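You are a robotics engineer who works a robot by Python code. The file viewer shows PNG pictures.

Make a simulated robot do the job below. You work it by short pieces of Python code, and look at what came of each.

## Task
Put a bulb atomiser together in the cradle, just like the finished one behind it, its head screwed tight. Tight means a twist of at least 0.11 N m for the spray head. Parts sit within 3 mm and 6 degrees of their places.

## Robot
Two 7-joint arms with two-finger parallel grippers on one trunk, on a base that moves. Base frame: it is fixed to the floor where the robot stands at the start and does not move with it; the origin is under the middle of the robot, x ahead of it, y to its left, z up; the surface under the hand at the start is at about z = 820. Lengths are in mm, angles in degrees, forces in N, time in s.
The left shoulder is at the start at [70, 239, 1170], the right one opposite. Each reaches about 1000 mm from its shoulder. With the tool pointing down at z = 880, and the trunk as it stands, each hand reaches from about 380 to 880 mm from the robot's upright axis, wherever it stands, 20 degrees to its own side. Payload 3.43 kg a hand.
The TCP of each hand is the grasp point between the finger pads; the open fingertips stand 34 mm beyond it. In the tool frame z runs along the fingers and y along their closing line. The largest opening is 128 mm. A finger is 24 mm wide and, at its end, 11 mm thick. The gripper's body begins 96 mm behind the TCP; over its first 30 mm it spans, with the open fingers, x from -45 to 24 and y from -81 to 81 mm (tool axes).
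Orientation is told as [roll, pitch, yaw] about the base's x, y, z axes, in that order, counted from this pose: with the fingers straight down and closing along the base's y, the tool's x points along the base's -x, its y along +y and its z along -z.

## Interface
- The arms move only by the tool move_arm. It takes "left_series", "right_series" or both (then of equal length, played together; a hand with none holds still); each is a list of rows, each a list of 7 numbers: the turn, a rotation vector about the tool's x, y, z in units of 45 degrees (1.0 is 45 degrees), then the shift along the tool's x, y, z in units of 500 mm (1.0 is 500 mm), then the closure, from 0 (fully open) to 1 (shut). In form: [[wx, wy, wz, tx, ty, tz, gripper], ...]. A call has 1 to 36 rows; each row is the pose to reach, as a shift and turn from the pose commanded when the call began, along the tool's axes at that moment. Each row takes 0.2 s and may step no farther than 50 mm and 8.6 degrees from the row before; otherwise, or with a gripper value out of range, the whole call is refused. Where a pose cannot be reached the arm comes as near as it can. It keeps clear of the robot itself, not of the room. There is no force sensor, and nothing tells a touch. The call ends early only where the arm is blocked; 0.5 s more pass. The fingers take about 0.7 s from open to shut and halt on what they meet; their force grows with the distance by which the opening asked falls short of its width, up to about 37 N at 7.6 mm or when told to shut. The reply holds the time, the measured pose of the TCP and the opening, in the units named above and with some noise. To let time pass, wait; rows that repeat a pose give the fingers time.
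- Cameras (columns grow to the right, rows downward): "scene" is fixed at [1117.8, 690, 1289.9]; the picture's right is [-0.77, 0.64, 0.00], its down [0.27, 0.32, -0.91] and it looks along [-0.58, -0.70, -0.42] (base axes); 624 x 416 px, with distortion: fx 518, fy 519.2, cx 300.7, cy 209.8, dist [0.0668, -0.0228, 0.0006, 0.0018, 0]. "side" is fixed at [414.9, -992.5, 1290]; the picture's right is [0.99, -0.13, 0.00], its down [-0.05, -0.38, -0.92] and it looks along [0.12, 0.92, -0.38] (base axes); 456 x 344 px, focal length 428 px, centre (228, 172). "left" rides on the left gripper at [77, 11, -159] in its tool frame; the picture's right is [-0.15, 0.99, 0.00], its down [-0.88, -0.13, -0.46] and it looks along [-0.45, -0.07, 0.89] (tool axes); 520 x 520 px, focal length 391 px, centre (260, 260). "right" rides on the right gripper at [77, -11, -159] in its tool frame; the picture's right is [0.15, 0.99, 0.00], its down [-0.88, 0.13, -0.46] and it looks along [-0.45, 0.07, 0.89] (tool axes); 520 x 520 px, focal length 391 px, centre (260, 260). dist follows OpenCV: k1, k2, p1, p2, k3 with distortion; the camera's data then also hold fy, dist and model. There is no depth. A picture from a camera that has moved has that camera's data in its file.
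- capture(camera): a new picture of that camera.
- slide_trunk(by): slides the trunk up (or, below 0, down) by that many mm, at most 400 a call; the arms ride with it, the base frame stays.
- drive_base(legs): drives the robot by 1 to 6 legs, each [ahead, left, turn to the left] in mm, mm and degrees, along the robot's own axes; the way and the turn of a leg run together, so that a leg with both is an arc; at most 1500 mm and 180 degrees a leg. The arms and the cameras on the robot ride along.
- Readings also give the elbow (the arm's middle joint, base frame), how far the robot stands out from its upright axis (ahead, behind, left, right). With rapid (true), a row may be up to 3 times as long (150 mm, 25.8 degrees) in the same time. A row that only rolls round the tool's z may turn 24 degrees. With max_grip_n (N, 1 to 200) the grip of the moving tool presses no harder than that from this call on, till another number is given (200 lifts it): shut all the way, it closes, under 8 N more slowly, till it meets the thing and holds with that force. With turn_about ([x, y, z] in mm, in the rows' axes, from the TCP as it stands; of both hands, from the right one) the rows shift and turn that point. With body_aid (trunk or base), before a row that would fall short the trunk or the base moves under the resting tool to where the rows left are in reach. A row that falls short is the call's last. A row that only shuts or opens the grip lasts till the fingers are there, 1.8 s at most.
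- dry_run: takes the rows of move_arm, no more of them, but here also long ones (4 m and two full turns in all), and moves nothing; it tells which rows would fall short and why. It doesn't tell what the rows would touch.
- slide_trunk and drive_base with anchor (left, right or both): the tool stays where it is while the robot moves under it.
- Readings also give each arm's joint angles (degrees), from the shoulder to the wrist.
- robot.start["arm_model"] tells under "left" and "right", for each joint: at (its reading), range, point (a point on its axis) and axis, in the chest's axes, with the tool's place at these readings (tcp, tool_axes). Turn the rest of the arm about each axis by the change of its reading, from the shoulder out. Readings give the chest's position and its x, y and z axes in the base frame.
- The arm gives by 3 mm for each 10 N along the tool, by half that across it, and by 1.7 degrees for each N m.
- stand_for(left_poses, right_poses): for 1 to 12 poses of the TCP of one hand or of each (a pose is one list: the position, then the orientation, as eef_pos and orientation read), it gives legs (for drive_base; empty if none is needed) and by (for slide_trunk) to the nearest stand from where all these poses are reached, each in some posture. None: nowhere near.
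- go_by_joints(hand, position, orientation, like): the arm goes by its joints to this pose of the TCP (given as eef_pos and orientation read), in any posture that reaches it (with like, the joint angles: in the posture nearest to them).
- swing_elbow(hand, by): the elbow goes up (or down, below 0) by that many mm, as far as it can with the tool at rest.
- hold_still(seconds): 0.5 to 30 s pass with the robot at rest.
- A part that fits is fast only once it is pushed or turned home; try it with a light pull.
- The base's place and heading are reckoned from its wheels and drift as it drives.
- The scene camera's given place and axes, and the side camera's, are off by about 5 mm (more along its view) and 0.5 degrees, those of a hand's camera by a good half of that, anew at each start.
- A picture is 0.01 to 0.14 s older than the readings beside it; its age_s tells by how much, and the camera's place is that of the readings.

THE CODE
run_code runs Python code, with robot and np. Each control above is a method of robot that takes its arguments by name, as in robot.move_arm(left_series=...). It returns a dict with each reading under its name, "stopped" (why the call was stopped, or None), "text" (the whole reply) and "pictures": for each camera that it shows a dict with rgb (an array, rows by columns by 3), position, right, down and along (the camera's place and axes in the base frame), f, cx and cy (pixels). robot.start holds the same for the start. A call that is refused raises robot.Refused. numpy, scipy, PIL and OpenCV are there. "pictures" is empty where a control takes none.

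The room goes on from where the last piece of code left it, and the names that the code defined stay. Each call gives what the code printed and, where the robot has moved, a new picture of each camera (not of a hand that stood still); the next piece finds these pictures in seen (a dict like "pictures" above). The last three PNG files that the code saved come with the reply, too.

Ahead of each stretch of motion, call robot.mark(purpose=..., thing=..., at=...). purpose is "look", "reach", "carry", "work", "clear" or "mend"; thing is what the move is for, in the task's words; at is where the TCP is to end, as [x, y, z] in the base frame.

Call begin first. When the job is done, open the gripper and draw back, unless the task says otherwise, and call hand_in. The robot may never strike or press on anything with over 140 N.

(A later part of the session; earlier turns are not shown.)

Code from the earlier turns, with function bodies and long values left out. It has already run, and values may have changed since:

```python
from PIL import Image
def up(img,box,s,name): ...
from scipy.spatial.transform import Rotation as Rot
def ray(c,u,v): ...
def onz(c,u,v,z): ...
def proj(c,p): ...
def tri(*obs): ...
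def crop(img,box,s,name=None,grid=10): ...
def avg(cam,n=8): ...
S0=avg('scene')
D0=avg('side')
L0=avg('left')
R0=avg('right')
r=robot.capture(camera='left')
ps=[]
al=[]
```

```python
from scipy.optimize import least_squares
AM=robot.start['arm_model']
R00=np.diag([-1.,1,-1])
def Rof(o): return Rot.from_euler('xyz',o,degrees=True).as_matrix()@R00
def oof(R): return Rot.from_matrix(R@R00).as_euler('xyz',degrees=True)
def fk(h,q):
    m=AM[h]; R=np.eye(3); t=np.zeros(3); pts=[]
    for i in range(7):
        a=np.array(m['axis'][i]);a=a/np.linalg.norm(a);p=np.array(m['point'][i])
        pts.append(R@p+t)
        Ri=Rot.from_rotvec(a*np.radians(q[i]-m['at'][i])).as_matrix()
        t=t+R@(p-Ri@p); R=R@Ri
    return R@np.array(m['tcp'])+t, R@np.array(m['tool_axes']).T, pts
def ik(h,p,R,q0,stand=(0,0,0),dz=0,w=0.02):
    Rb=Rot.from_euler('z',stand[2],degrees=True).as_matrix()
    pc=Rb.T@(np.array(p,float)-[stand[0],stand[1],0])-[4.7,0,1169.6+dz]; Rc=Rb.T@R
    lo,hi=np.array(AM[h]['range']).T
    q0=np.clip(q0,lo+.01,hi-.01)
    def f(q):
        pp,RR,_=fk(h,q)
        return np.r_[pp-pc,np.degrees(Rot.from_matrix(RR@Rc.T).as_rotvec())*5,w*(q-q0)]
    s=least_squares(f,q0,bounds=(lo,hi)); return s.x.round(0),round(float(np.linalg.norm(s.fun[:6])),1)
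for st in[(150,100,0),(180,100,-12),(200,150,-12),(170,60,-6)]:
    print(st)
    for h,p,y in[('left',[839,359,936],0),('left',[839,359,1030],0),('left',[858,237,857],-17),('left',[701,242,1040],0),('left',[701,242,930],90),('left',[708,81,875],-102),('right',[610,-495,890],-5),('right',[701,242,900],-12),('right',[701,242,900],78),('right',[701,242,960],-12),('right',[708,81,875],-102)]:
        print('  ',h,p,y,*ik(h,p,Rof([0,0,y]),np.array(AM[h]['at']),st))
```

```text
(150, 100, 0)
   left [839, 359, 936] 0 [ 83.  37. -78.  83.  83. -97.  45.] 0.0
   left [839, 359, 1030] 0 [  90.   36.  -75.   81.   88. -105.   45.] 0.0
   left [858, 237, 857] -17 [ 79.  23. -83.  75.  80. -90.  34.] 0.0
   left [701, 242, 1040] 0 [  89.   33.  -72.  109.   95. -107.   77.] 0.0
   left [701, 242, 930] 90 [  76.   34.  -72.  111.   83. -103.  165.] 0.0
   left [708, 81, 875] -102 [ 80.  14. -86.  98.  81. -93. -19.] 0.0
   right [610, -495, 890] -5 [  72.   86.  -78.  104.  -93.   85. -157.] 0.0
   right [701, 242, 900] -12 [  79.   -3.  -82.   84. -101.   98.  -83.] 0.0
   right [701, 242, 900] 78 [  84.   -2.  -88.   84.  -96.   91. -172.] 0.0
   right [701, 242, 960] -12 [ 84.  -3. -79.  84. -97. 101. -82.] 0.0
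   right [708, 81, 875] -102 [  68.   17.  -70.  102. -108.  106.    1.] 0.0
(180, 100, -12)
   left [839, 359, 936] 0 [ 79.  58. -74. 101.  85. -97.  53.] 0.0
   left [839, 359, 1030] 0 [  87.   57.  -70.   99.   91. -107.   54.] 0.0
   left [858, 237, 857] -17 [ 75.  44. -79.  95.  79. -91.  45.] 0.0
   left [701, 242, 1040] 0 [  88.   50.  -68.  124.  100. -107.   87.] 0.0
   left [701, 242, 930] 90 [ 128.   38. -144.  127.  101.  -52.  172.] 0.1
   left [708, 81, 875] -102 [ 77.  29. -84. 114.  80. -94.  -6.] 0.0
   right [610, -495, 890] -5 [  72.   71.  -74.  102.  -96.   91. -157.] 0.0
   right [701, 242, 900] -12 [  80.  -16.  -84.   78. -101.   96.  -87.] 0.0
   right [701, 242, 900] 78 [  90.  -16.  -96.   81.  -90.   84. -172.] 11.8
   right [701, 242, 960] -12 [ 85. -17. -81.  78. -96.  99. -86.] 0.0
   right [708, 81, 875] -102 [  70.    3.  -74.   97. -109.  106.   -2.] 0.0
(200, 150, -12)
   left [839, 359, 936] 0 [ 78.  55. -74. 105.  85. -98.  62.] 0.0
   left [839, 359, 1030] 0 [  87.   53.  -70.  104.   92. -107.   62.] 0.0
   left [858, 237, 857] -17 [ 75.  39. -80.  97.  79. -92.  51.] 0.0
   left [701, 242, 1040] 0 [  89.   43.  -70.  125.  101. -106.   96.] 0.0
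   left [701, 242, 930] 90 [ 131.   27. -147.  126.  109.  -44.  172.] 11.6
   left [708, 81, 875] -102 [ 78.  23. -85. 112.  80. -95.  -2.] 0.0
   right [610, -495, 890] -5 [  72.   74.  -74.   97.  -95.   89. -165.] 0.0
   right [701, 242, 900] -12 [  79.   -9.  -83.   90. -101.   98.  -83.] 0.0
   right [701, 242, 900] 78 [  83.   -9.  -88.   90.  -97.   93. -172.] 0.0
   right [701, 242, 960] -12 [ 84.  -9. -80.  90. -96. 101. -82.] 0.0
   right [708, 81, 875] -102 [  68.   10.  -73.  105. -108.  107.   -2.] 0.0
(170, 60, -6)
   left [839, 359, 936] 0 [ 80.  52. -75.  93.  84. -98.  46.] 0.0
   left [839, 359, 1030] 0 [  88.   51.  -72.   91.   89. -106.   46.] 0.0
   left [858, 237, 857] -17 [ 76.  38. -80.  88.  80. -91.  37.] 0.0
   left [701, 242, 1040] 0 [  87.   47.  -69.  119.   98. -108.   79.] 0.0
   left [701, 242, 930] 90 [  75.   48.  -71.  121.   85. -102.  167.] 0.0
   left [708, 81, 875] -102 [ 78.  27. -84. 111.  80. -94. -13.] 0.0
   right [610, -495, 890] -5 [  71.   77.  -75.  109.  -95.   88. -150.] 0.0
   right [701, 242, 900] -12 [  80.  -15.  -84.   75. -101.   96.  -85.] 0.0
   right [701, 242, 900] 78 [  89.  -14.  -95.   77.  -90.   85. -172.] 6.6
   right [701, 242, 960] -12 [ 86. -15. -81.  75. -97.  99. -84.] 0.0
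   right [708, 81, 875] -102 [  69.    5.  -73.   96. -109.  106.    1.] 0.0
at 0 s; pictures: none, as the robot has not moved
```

```python
from scipy.spatial.transform import Slerp
from scipy.interpolate import PchipInterpolator, CubicSpline
CMD={h:[np.array(robot.start[h+'_eef_pos'],float),Rof(robot.start[h+'_orientation']),0.0] for h in('left','right')}
LOG=[]
def G(w): return float(np.clip(1-w/128.,0,1))
def rows_from(h,poses):
    p0,R0_,_=CMD[h]; out=[];prev=np.zeros(3)
    for p,R,g in poses:
        rv=Rot.from_matrix(R0_.T@R).as_rotvec()
        a=np.linalg.norm(rv)
        if a>1e-6:
            alt=rv/a*(a-2*np.pi)
            if np.linalg.norm(alt-prev)<np.linalg.norm(rv-prev): rv=alt
        prev=rv
        out.append([*(np.degrees(rv)/45),*(R0_.T@(np.array(p)-p0)/500),float(g)])
    return [[float(x) for x in r] for r in out]
def plan(h,wps,vmax=42,wmax=7.8,n=None,rnd=25,g0=None):
    """wps: list of (pos, [r,p,y] unwrapped, closure). Smooth, corner-rounded path with eased ends."""
    p0,R0_,gc=CMD[h]; o0=oof(R0_); o1=np.array(wps[0][1],float)
    o0[2]+=360*np.round((YAW[h]-o0[2])/360)
    X=np.array([np.r_[p0,o0,gc if g0 is None else g0]]+[np.r_[p,o,g] for p,o,g in wps],float)
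    def cost(D): return np.maximum(np.linalg.norm(D[:,:3],axis=1)/vmax,np.linalg.norm(D[:,3:6],axis=1)/wmax)+1e-6
    s=np.r_[0,np.cumsum(cost(np.diff(X,axis=0)))]
    ss=np.linspace(0,s[-1],801); Y=np.stack([np.interp(ss,s,X[:,k]) for k in range(7)],1)
    if len(wps)>1 and rnd>0:
        k=int(min(150,rnd/vmax/(ss[1]-ss[0])))
        if k>0:
            Z=np.r_[2*Y[0]-Y[k:0:-1],Y,2*Y[-1]-Y[-2:-k-2:-1]]
            Y=np.stack([np.convolve(Z[:,j],np.ones(2*k+1)/(2*k+1),'valid') for j in range(7)],1)
    N=n or max(2,int(np.ceil(s[-1]+1.5)))
    v=np.minimum(1,np.minimum((np.arange(N)+1)/2.2,(N-np.arange(N))/2.8)); t=np.cumsum(v)/v.sum()*s[-1]
    Q=np.stack([np.interp(t,ss,Y[:,k]) for k in range(7)],1); Q[-1]=X[-1]
    return [(q[:3],q[3:6],float(np.clip(q[6],0,1))) for q in Q]
YAW={'left':0.,'right':0.}
LAST={}
def report(r,hs=('left','right')):
    LAST.update({k:v for k,v in r.items() if k!='pictures'})
    print('t',r.get('clock'),'stopped',r['stopped'])
    for h in hs:
        if h+'_eef_pos' in r:
            print(h,r[h+'_eef_pos'],r[h+'_orientation'],'w',r[h+'_width'],'cmd',CMD[h][0].round(1),oof(CMD[h][1]).round(1),'q',r[h+'_joint angles'])
def go(left=None,right=None,dry=False,**kw):
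    seq={h:list(s) for h,s in(('left',left),('right',right)) if s is not None}
    N=max(len(s) for s in seq.values())
    for s in seq.values(): s+= [s[-1]]*(N-len(s))
    a={h+'_series':rows_from(h,[(p,Rof(o),g) for p,o,g in s]) for h,s in seq.items()}
    if dry:
        r=robot.dry_run(**a); print(N,'rows:',r['text']); return r
    r=robot.move_arm(**a,**kw)
    for h,s in seq.items():
        CMD[h]=[np.array(s[-1][0],float),Rof(s[-1][1]),s[-1][2]]; YAW[h]=float(s[-1][1][2])
    if r['stopped']: print(r['text'])
    report(r,tuple(seq)); LOG.append(r); return r
pl=plan('right',[([560,-400,1050],[0,0,-3],G(110)),([600,-495,975],[0,0,-5],G(92))])
go(right=pl,dry=True)
robot.mark(purpose='reach',thing='bottle',at=[608,-497,893])
r=go(right=pl); print(r['text'])
R1=avg('right',4); crop(R1['rgb'],(160,130,370,340),5,'a.png')
```

```text
11 rows: every row is in reach
t 4.0 stopped None
right [598.9, -496.4, 976.9] [-0.1, -0.2, -5.0] w 92.3 cmd [ 600. -495.  975.] [ 0.  0. -5.] q [89.4, 65.0, -82.4, 91.3, -90.4, 96.7, -148.7]
clock: 4.0
left_eef_pos: [494.4, 281.3, 1125.9]
left_orientation: [0.0, 0.1, 0.2]
left_width: 128.0
left_joint angles: [95.2, 51.4, -63.9, 116.9, 107.7, -114.8, 70.2]
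left_elbow: [357.0, 557.5, 1216.2]
right_eef_pos: [598.9, -496.4, 976.9]
right_orientation: [-0.1, -0.2, -5.0]
right_width: 92.3
right_joint angles: [89.4, 65.0, -82.4, 91.3, -90.4, 96.7, -148.7]
right_elbow: [280.2, -616.9, 1174.7]
right joints allow a turn about the tool's z of: [320.0, -20.0]
trunk travel left (down, up): [-650.0, 290.0]
robot x, y, heading: [0.2, 1.0, 0.2]
stands out: [651.0, 299.0, 636.0, 687.0]
chest position: [3.9, -0.3, 1173.6]
chest axes: [[1.0, 0.0, -0.0037], [0.0, 1.0, 0.0006], [0.0037, -0.0006, 1.0]]
at 4 s; pictures: scene, right, side, a.png
```

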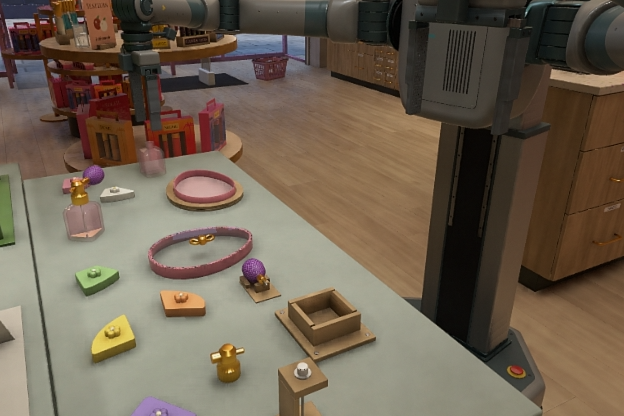

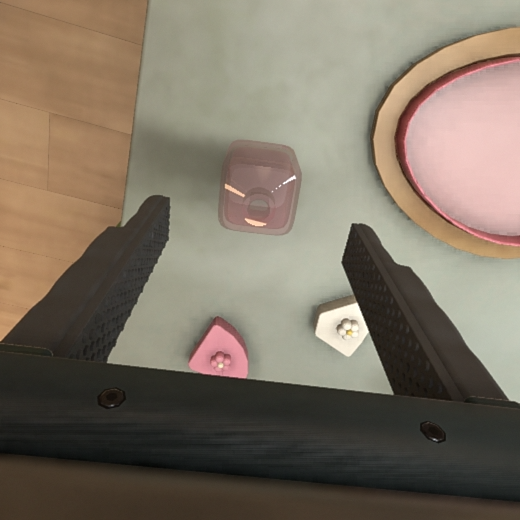

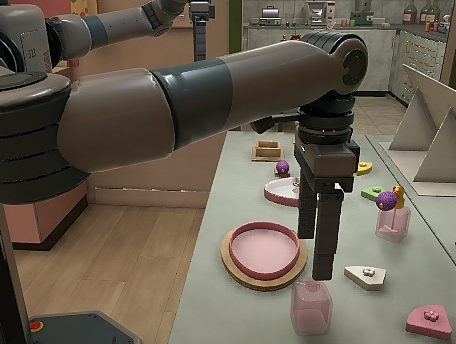

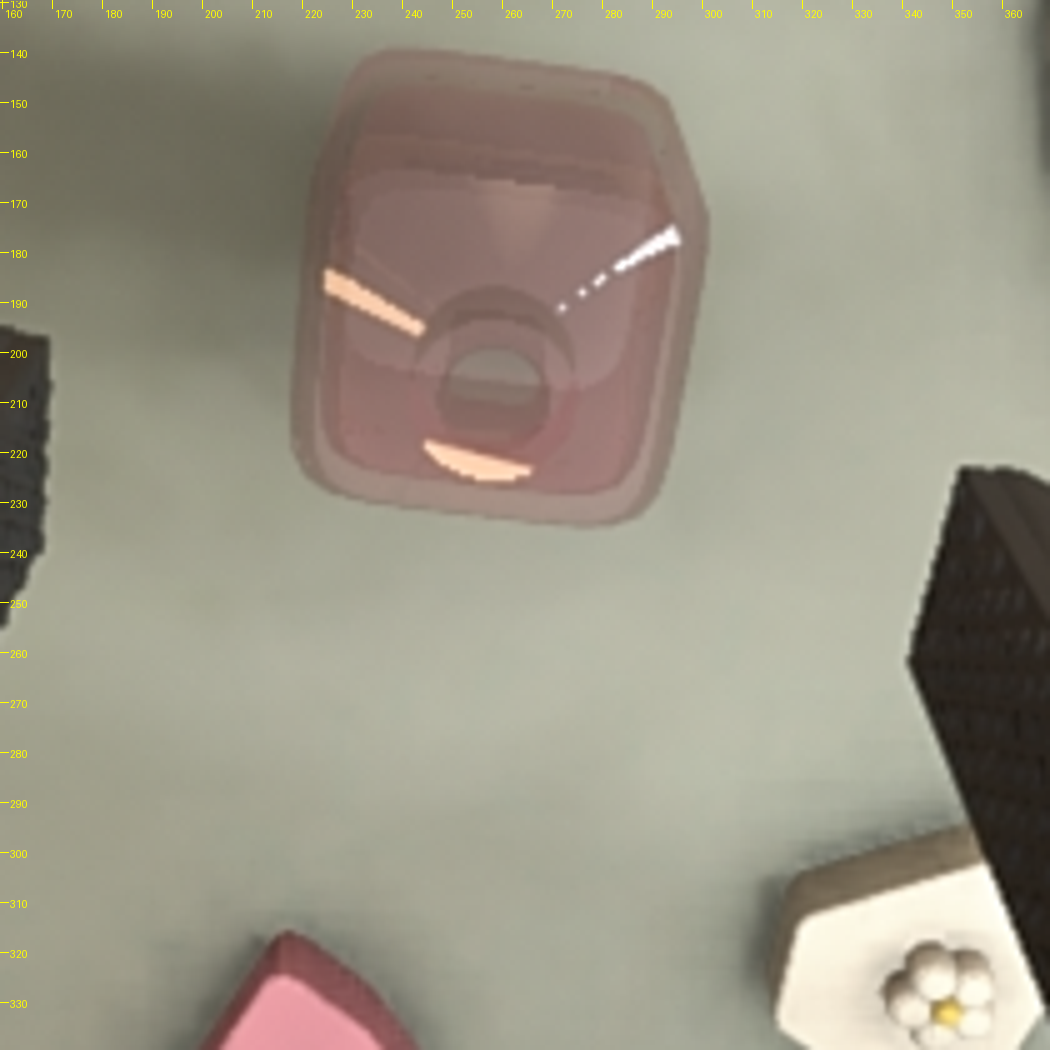

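```python
def toolcam(c,r,h):
    R=Rof(r[h+'_orientation']); p=np.array(r[h+'_eef_pos'])
    return R.T@(c['position']-p), R.T@c['right'],R.T@c['down'],R.T@c['along']
print(toolcam(R1,r,'right')); print(toolcam(R0,robot.start,'right')); print(toolcam(L0,robot.start,'left'))
print('neck',tri((R1,258.3,209),(D0,312.3,280.3)),tri((R1,258.3,209),(S0,149,141.7)))
print('white',tri((R1,349.3,332.3),(D0,368.5,268.5)),tri((R1,349.3,332.3),(S0,114,187.3)))
print('bottom edge',[onz(R1,u,v,821).round(1) for u,v in[(238,139),(283,144.3)]])
for z in(878,882,886):
    print(z,'far edge',[onz(R1,u,v,z).round(1) for u,v in[(230,229.8),(274,235)]],'left',[onz(R1,u,v,z).round(1) for u,v in[(221.2,172),(217.5,214)]],'right',[onz(R1,u,v,z).round(1) for u,v in[(301,178),(292.5,224)]])
R_=Rof(r['right_orientation']);p_=np.array(r['right_eef_pos'])
for sx in(12,-12):
    for sy in(-46.1,46.1): print(sx,sy,proj(R1,p_+R_@[sx,sy,34]).round(1))
crop(R1['rgb'],(130,180,400,290),4,'a.png')
```

```text
(array([  76.78444011,  -11.25872937, -158.44958431]), array([ 1.45588524e-01,  9.89376808e-01, -6.34980512e-04]), array([-0.88119477,  0.12936443, -0.4546533 ]), array([-0.44973227,  0.06677048,  0.89076011]))
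(array([  78.43347651,  -11.05959384, -158.34672446]), array([0.1464224 , 0.9892418 , 0.00323768]), array([-0.87927972,  0.13163672, -0.457743  ]), array([-0.45329155,  0.06423426,  0.8890366 ]))
(array([  76.75589897,   12.49274814, -157.72204417]), array([-1.48552767e-01,  9.88889987e-01,  5.74063130e-04]), array([-0.88064748, -0.13196928, -0.45507036]), array([-0.44985954, -0.06811658,  0.89052024]))
neck (array([ 603.4, -497.2,  906.1]), [0.2, 0.2]) (array([ 608.9, -499. ,  901.7]), [4.3, 4.3])
white (array([ 736.4, -407.5,  851.2]), [1.0, 1.0]) (array([ 743.8, -406.6,  844.6]), [3.3, 3.3])
bottom edge [array([ 577.4, -514.9,  821. ]), array([ 579.3, -479.6,  821. ])]
878 far edge [array([ 630.1, -515.9,  878. ]), array([ 632.3, -484.4,  878. ])] left [array([ 589. , -522.8,  878. ]), array([ 618.7, -524.9,  878. ])] right [array([ 589.9, -469.5,  878. ]), array([ 623.1, -472. ,  878. ])]
882 far edge [array([ 628.4, -515.7,  882. ]), array([ 630.5, -484.7,  882. ])] left [array([ 588. , -522.4,  882. ]), array([ 617.2, -524.6,  882. ])] right [array([ 588.8, -470. ,  882. ]), array([ 621.5, -472.5,  882. ])]
886 far edge [array([ 626.7, -515.5,  886. ]), array([ 628.8, -484.9,  886. ])] left [array([ 586.9, -522.1,  886. ]), array([ 615.7, -524.2,  886. ])] right [array([ 587.8, -470.5,  886. ]), array([ 619.9, -472.9,  886. ])]
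12 -46.1 [173.2 191.1]
12 46.1 [350.3 216. ]
-12 -46.1 [171.1 234.2]
-12 46.1 [339.4 256.7]
at 4 s; pictures: a.png
```

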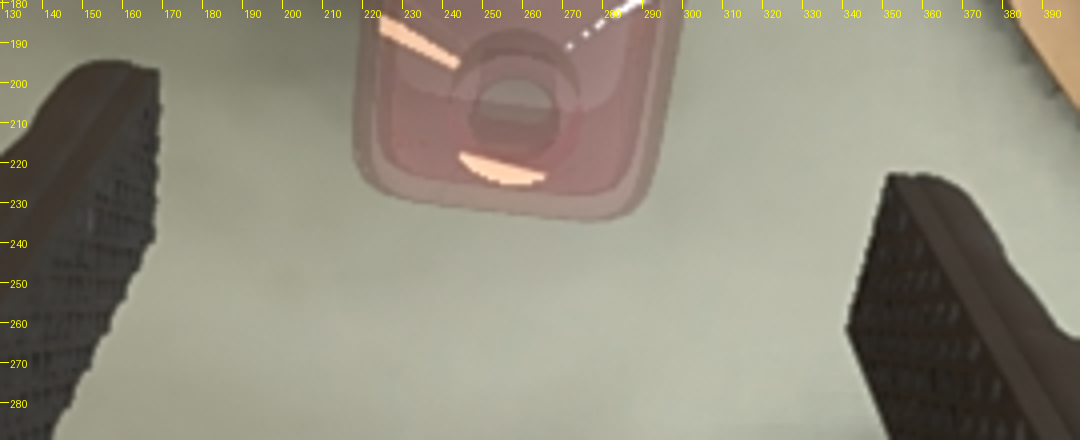

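```python
CT={'left':dict(position=np.array([77,11,-159.]),right=np.array([-0.1464,0.9892,0]),down=np.array([-0.880,-0.1305,-0.456]),along=np.array([-0.451,-0.067,0.890]),f=391.,cx=260.,cy=260.),
    'right':dict(position=np.array([77,-11,-159.]),right=np.array([0.1464,0.9892,0]),down=np.array([-0.880,0.1305,-0.456]),along=np.array([-0.451,0.067,0.890]),f=391.,cx=260.,cy=260.)}
for h in CT:
    for z in(34,28):
        print(h,z,[proj(CT[h],[sx,sy,z]).round(1) for sy in(-64,64) for sx in(12,-12)])
a=crop(L0['rgb'],(100,210,170,290),7);b=crop(L0['rgb'],(360,170,430,250),7)
c=crop(R0['rgb'],(90,175,160,255),7);d=crop(R0['rgb'],(360,210,430,290),7)
def mont(ims,name,cols=2):
    W=max(i.width for i in ims);H=max(i.height for i in ims);rows=-(-len(ims)//cols)
    M=Image.new('RGB',(W*cols,H*rows))
    for k,i in enumerate(ims): M.paste(i,(k%cols*W,k//cols*H))
    M.save(name)
mont([a,b,c,d],'a.png')
D1=avg('side',4);S1=avg('scene',4)
mont([crop(D1['rgb'],(290,220,360,300),8),crop(S1['rgb'],(120,80,190,160),8)],'b.png')
for c in(D1,S1):
    print([proj(c,p_+R_@[sx,sy,34]).round(1) for sy in(-46,46) for sx in(12,-12)])
```

```text
left 34 [array([137.3, 220.1]), array([149.8, 260.2]), array([382.6, 185.3]), array([382.8, 228.8])]
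left 28 [array([134. , 224.4]), array([147. , 265.2]), array([386. , 188.8]), array([386.1, 233.3])]
right 34 [array([137.4, 185.3]), array([137.2, 228.8]), array([382.7, 220.1]), array([370.2, 260.2])]
right 28 [array([134. , 188.8]), array([133.9, 233.3]), array([386. , 224.4]), array([373. , 265.2])]
[array([309.7, 278.9]), array([327.7, 278.4]), array([296.4, 241.9]), array([312.1, 241.5])]
[array([150.9, 120.4]), array([141.5, 121.8]), array([164.8, 128.9]), array([155. , 130.4])]
at 4 s; pictures: a.png, b.png
```

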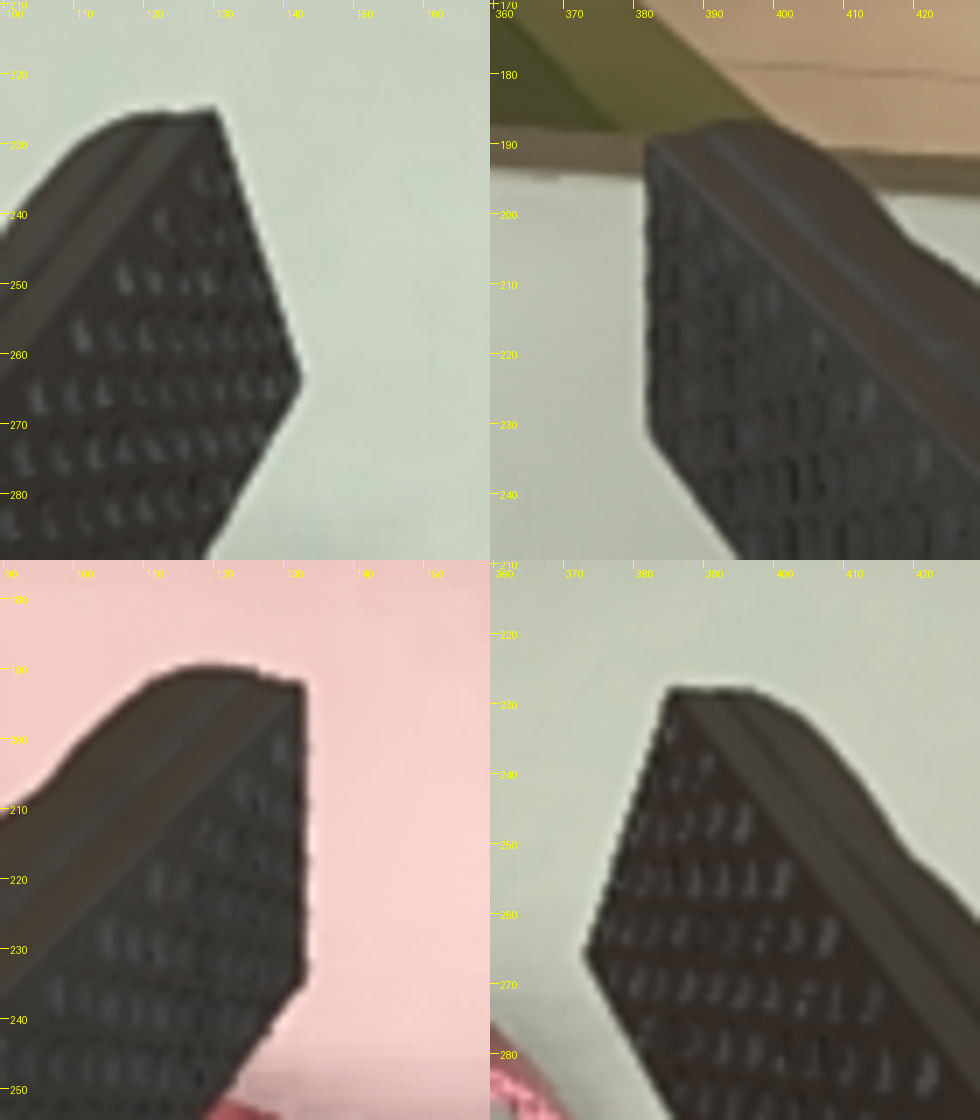

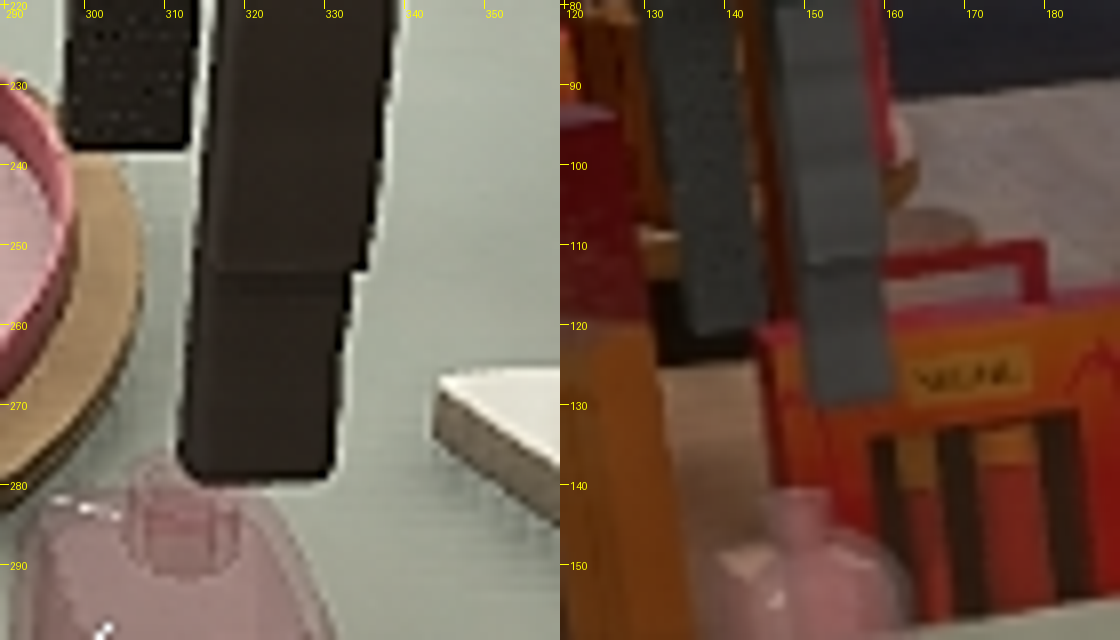

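```python
rR1=r
robot.mark(purpose='reach',thing='bottle',at=[604,-497,893])
pl=plan('right',[([604,-497,935],[0,0,-3.7],G(88)),([604,-497,892.5],[0,0,-3.7],G(76))],vmax=28)
pl+=[(pl[-1][0],pl[-1][1],1.0)]
r=go(right=pl,max_grip_n=25); rR2=r
R2=avg('right',4);D2=avg('side',4);S2=avg('scene',4)
print(toolcam(R2,r,'right'))
crop(R2['rgb'],(160,130,370,340),5,'a.png')
mont([crop(D2['rgb'],(280,260,350,344),8),crop(S2['rgb'],(120,110,190,190),8)],'b.png')
```

```text
t 6.5 stopped None
right [604.9, -496.7, 892.9] [-0.1, -0.2, -3.8] w 53.8 cmd [ 604.  -497.   892.5] [ 0.   0.  -3.7] q [84.4, 64.7, -87.5, 90.2, -92.6, 87.0, -150.6]
(array([  77.93389477,  -12.10537183, -159.05212359]), array([ 0.1459768 ,  0.98929355, -0.00453622]), array([-0.88071044,  0.12774896, -0.45615218]), array([-0.45061933,  0.07057495,  0.88985656]))
at 7 s; pictures: scene, right, side, a.png, b.png
```

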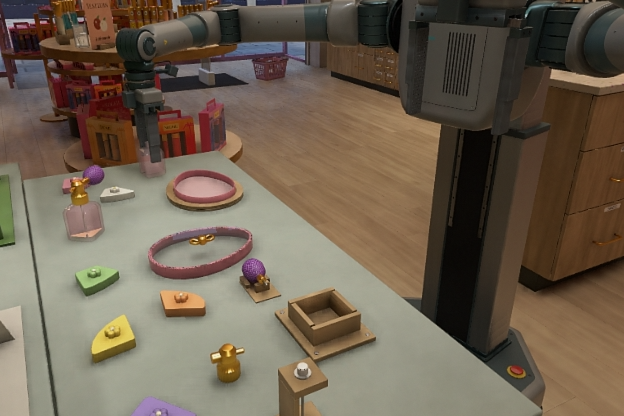

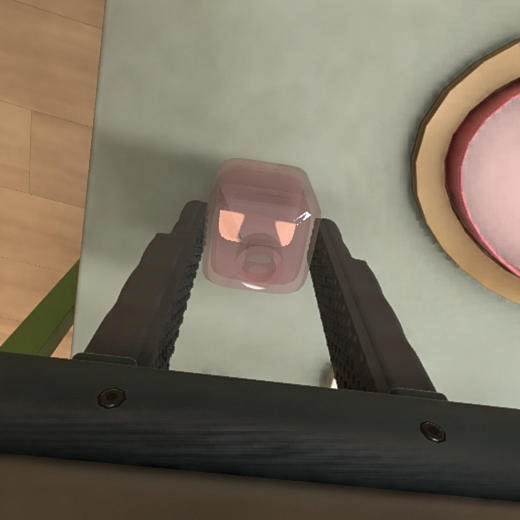

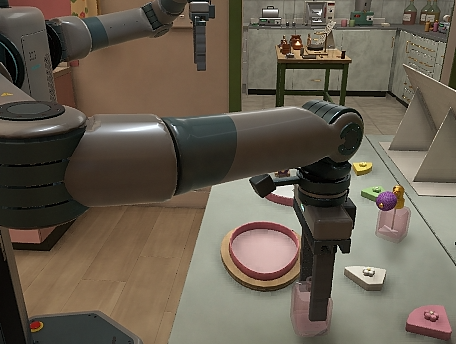

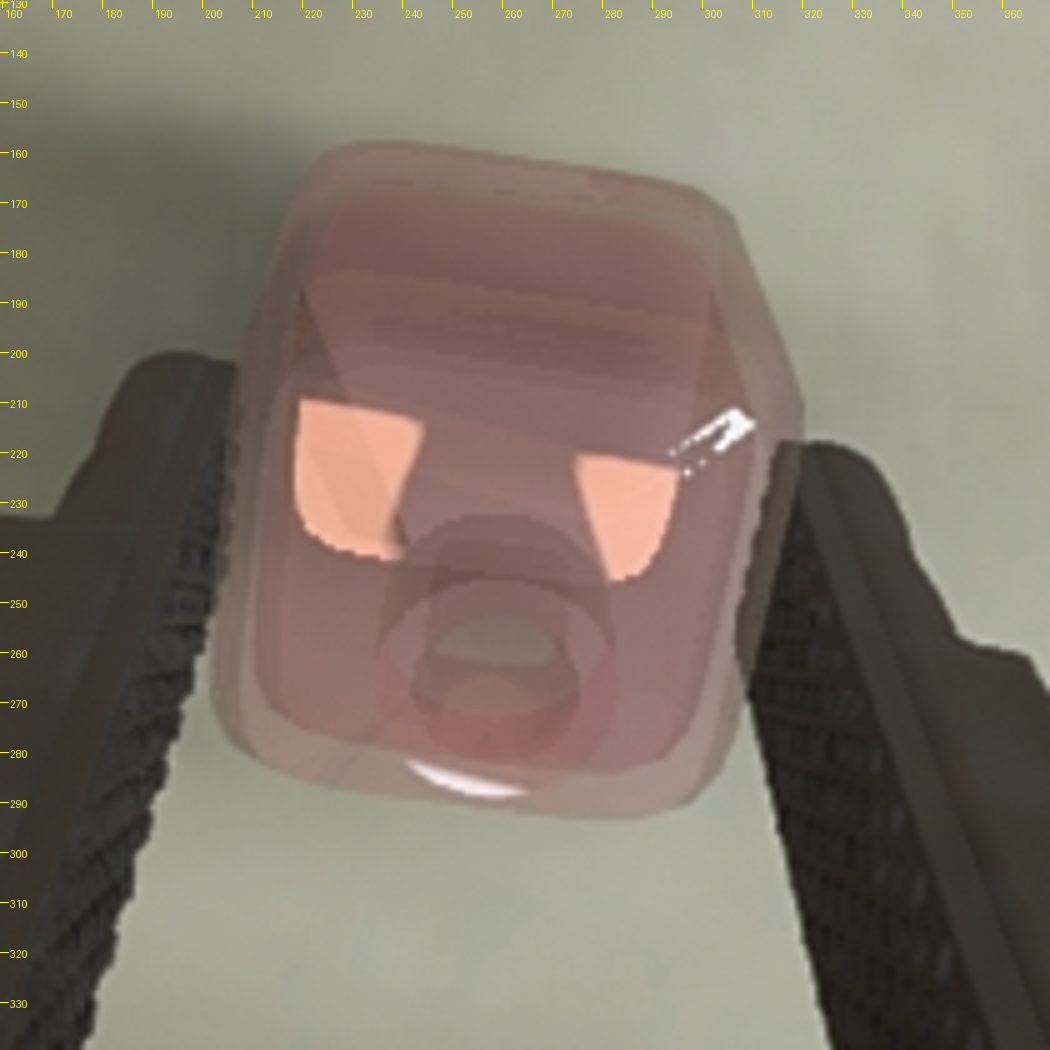

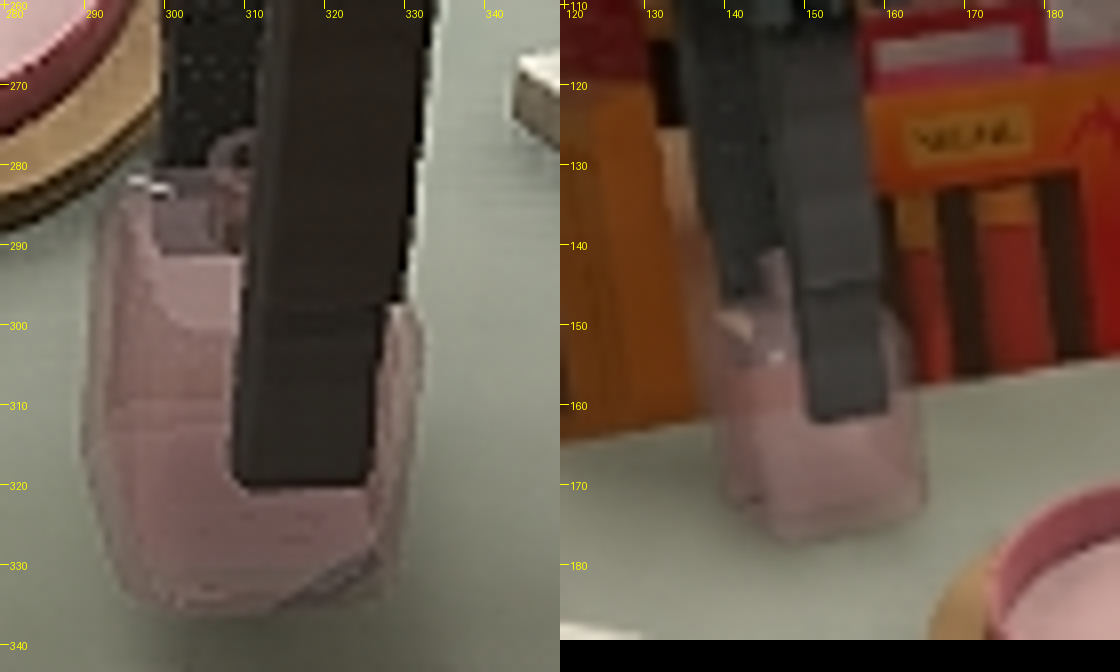

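```python
robot.mark(purpose='carry',thing='bottle to the cradle',at=[701,242,900])
pl=plan('right',[([604,-497,945],[0,0,-3.7],1),([575,-380,990],[0,0,-6],1),([525,20,990],[0,0,-11.8],1)],rnd=35)
go(right=pl,dry=True)
r=go(right=pl)
R3=avg('right',3); rR3=r; L3=avg('left',3)
b0=np.array(r['robot x, y, heading'])
r=robot.drive_base(legs=[[180,150,0]]); print(r['text']); rD=r
L4=avg('left',4);R4=avg('right',4);S4=avg('scene',4);D4=avg('side',4)
```

```text
16 rows: every row is in reach
t 11.0 stopped None
right [525.2, 15.9, 989.3] [-0.4, -0.3, -11.7] w 53.7 cmd [525.  20. 990.] [  0.    0.  -11.8] q [93.9, 15.0, -85.6, 105.5, -85.3, 94.6, -77.6]
clock: 13.4
left_eef_pos: [673.2, 436.5, 1126.6]
left_orientation: [-0.1, 0.0, 0.2]
left_width: 128.0
left_joint angles: [95.8, 51.2, -64.0, 116.6, 108.2, -115.1, 70.4]
left_elbow: [538.5, 708.1, 1211.2]
right_eef_pos: [703.9, 169.0, 988.4]
right_orientation: [-0.1, -0.3, -11.7]
right_width: 53.7
right_joint angles: [93.9, 15.2, -85.5, 105.7, -85.4, 94.5, -77.5]
right_elbow: [669.2, -168.6, 1198.9]
trunk travel left (down, up): [-649.0, 291.0]
robot x, y, heading: [180.3, 153.8, -0.0]
stands out: [584.0, 299.0, 637.0, 379.0]
chest position: [184.5, 153.7, 1167.7]
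chest axes: [[1.0, -0.0002, -0.004], [0.0002, 1.0, -0.0009], [0.004, 0.0009, 1.0]]
at 13 s; pictures: scene, right, left, side
```

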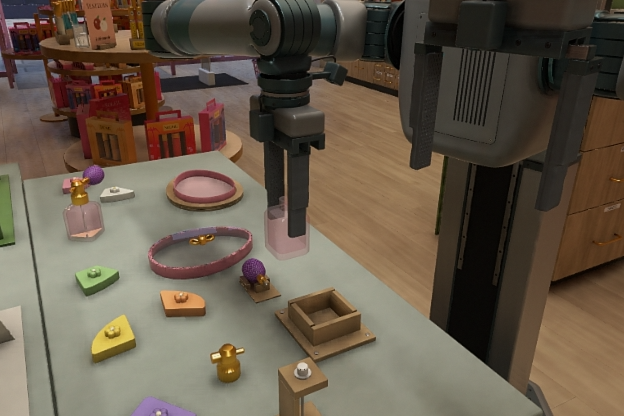

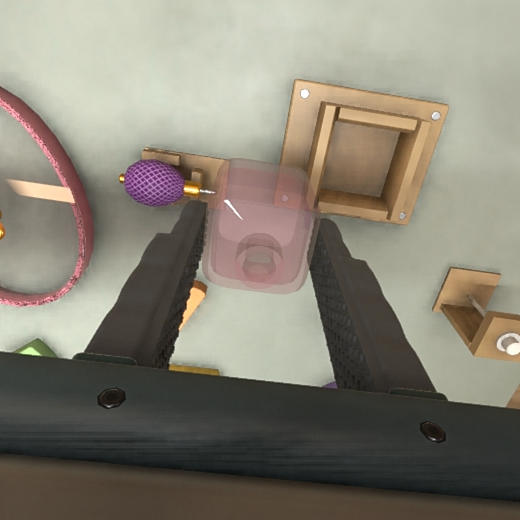

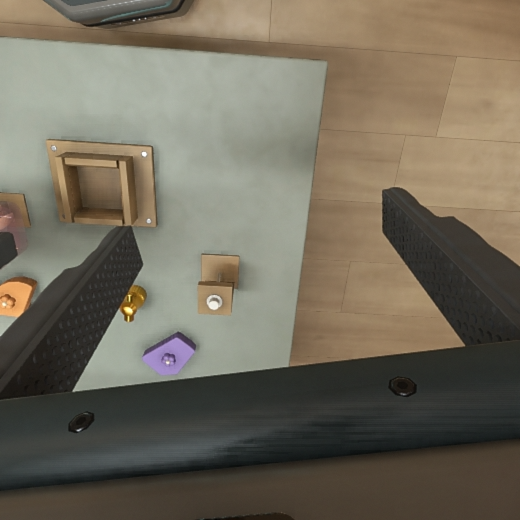

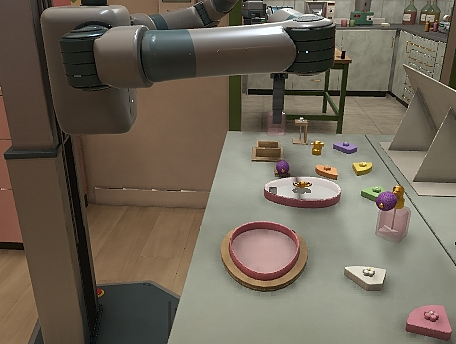

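```python
b1=np.array(rD['robot x, y, heading'])
dyaw=b1[2]-b0[2]; Rb=Rot.from_euler('z',dyaw,degrees=True).as_matrix()
for h in CMD:
    CMD[h][0]=Rb@(CMD[h][0]-[b0[0],b0[1],0])+[b1[0],b1[1],0]; CMD[h][1]=Rb@CMD[h][1]
    print(h,CMD[h][0].round(1),oof(CMD[h][1]).round(2))
def tcp_from_cam(c,h):
    t=CT[h]; A=np.stack([t['right'],t['down'],t['along']],1); B=np.stack([c['right'],c['down'],c['along']],1)
    U,_,Vt=np.linalg.svd(B@A.T); R=U@Vt
    return (c['position']-R@t['position']).round(1),oof(R).round(2)
for n in 'R0 R1 R2 R3 R4 L0 L3 L4'.split(): print(n,*tcp_from_cam(globals()[n],'right' if n[0]=='R' else 'left'))
crop(R4['rgb'],(270,70,460,235),6,'a.png')
mont([crop(L4['rgb'],(40,130,165,235),6),crop(L4['rgb'],(110,245,245,380),6)],'b.png')
mont([crop(R4['rgb'],(425,255,520,370),6),crop(R4['rgb'],(110,135,235,220),6)],'c.png')
```

```text
left [ 675.3  434.1 1127. ] [-0.1  0.   0. ]
right [705.2 171.  990. ] [  0.   0. -12.]
R0 [ 491.4 -173.2 1085.3] [-0.07  0.06 -0.11]
R1 [ 598.8 -496.7  976.2] [-0.08 -0.11 -5.06]
R2 [ 603.9 -497.1  893. ] [ 0.16 -0.17 -3.84]
R3 [524.   16.1 987. ] [ -0.4   -0.24 -11.8 ]
R4 [703.6 167.6 988.6] [ -0.19  -0.26 -11.75]
L0 [ 494.2  284.3 1125.6] [-0.12  0.07  0.09]
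L3 [ 494.4  286.2 1125.6] [-0.13  0.08  0.13]
L4 [ 672.6  437.6 1126.2] [-0.19  0.05  0.11]
at 13 s; pictures: a.png, b.png, c.png
```

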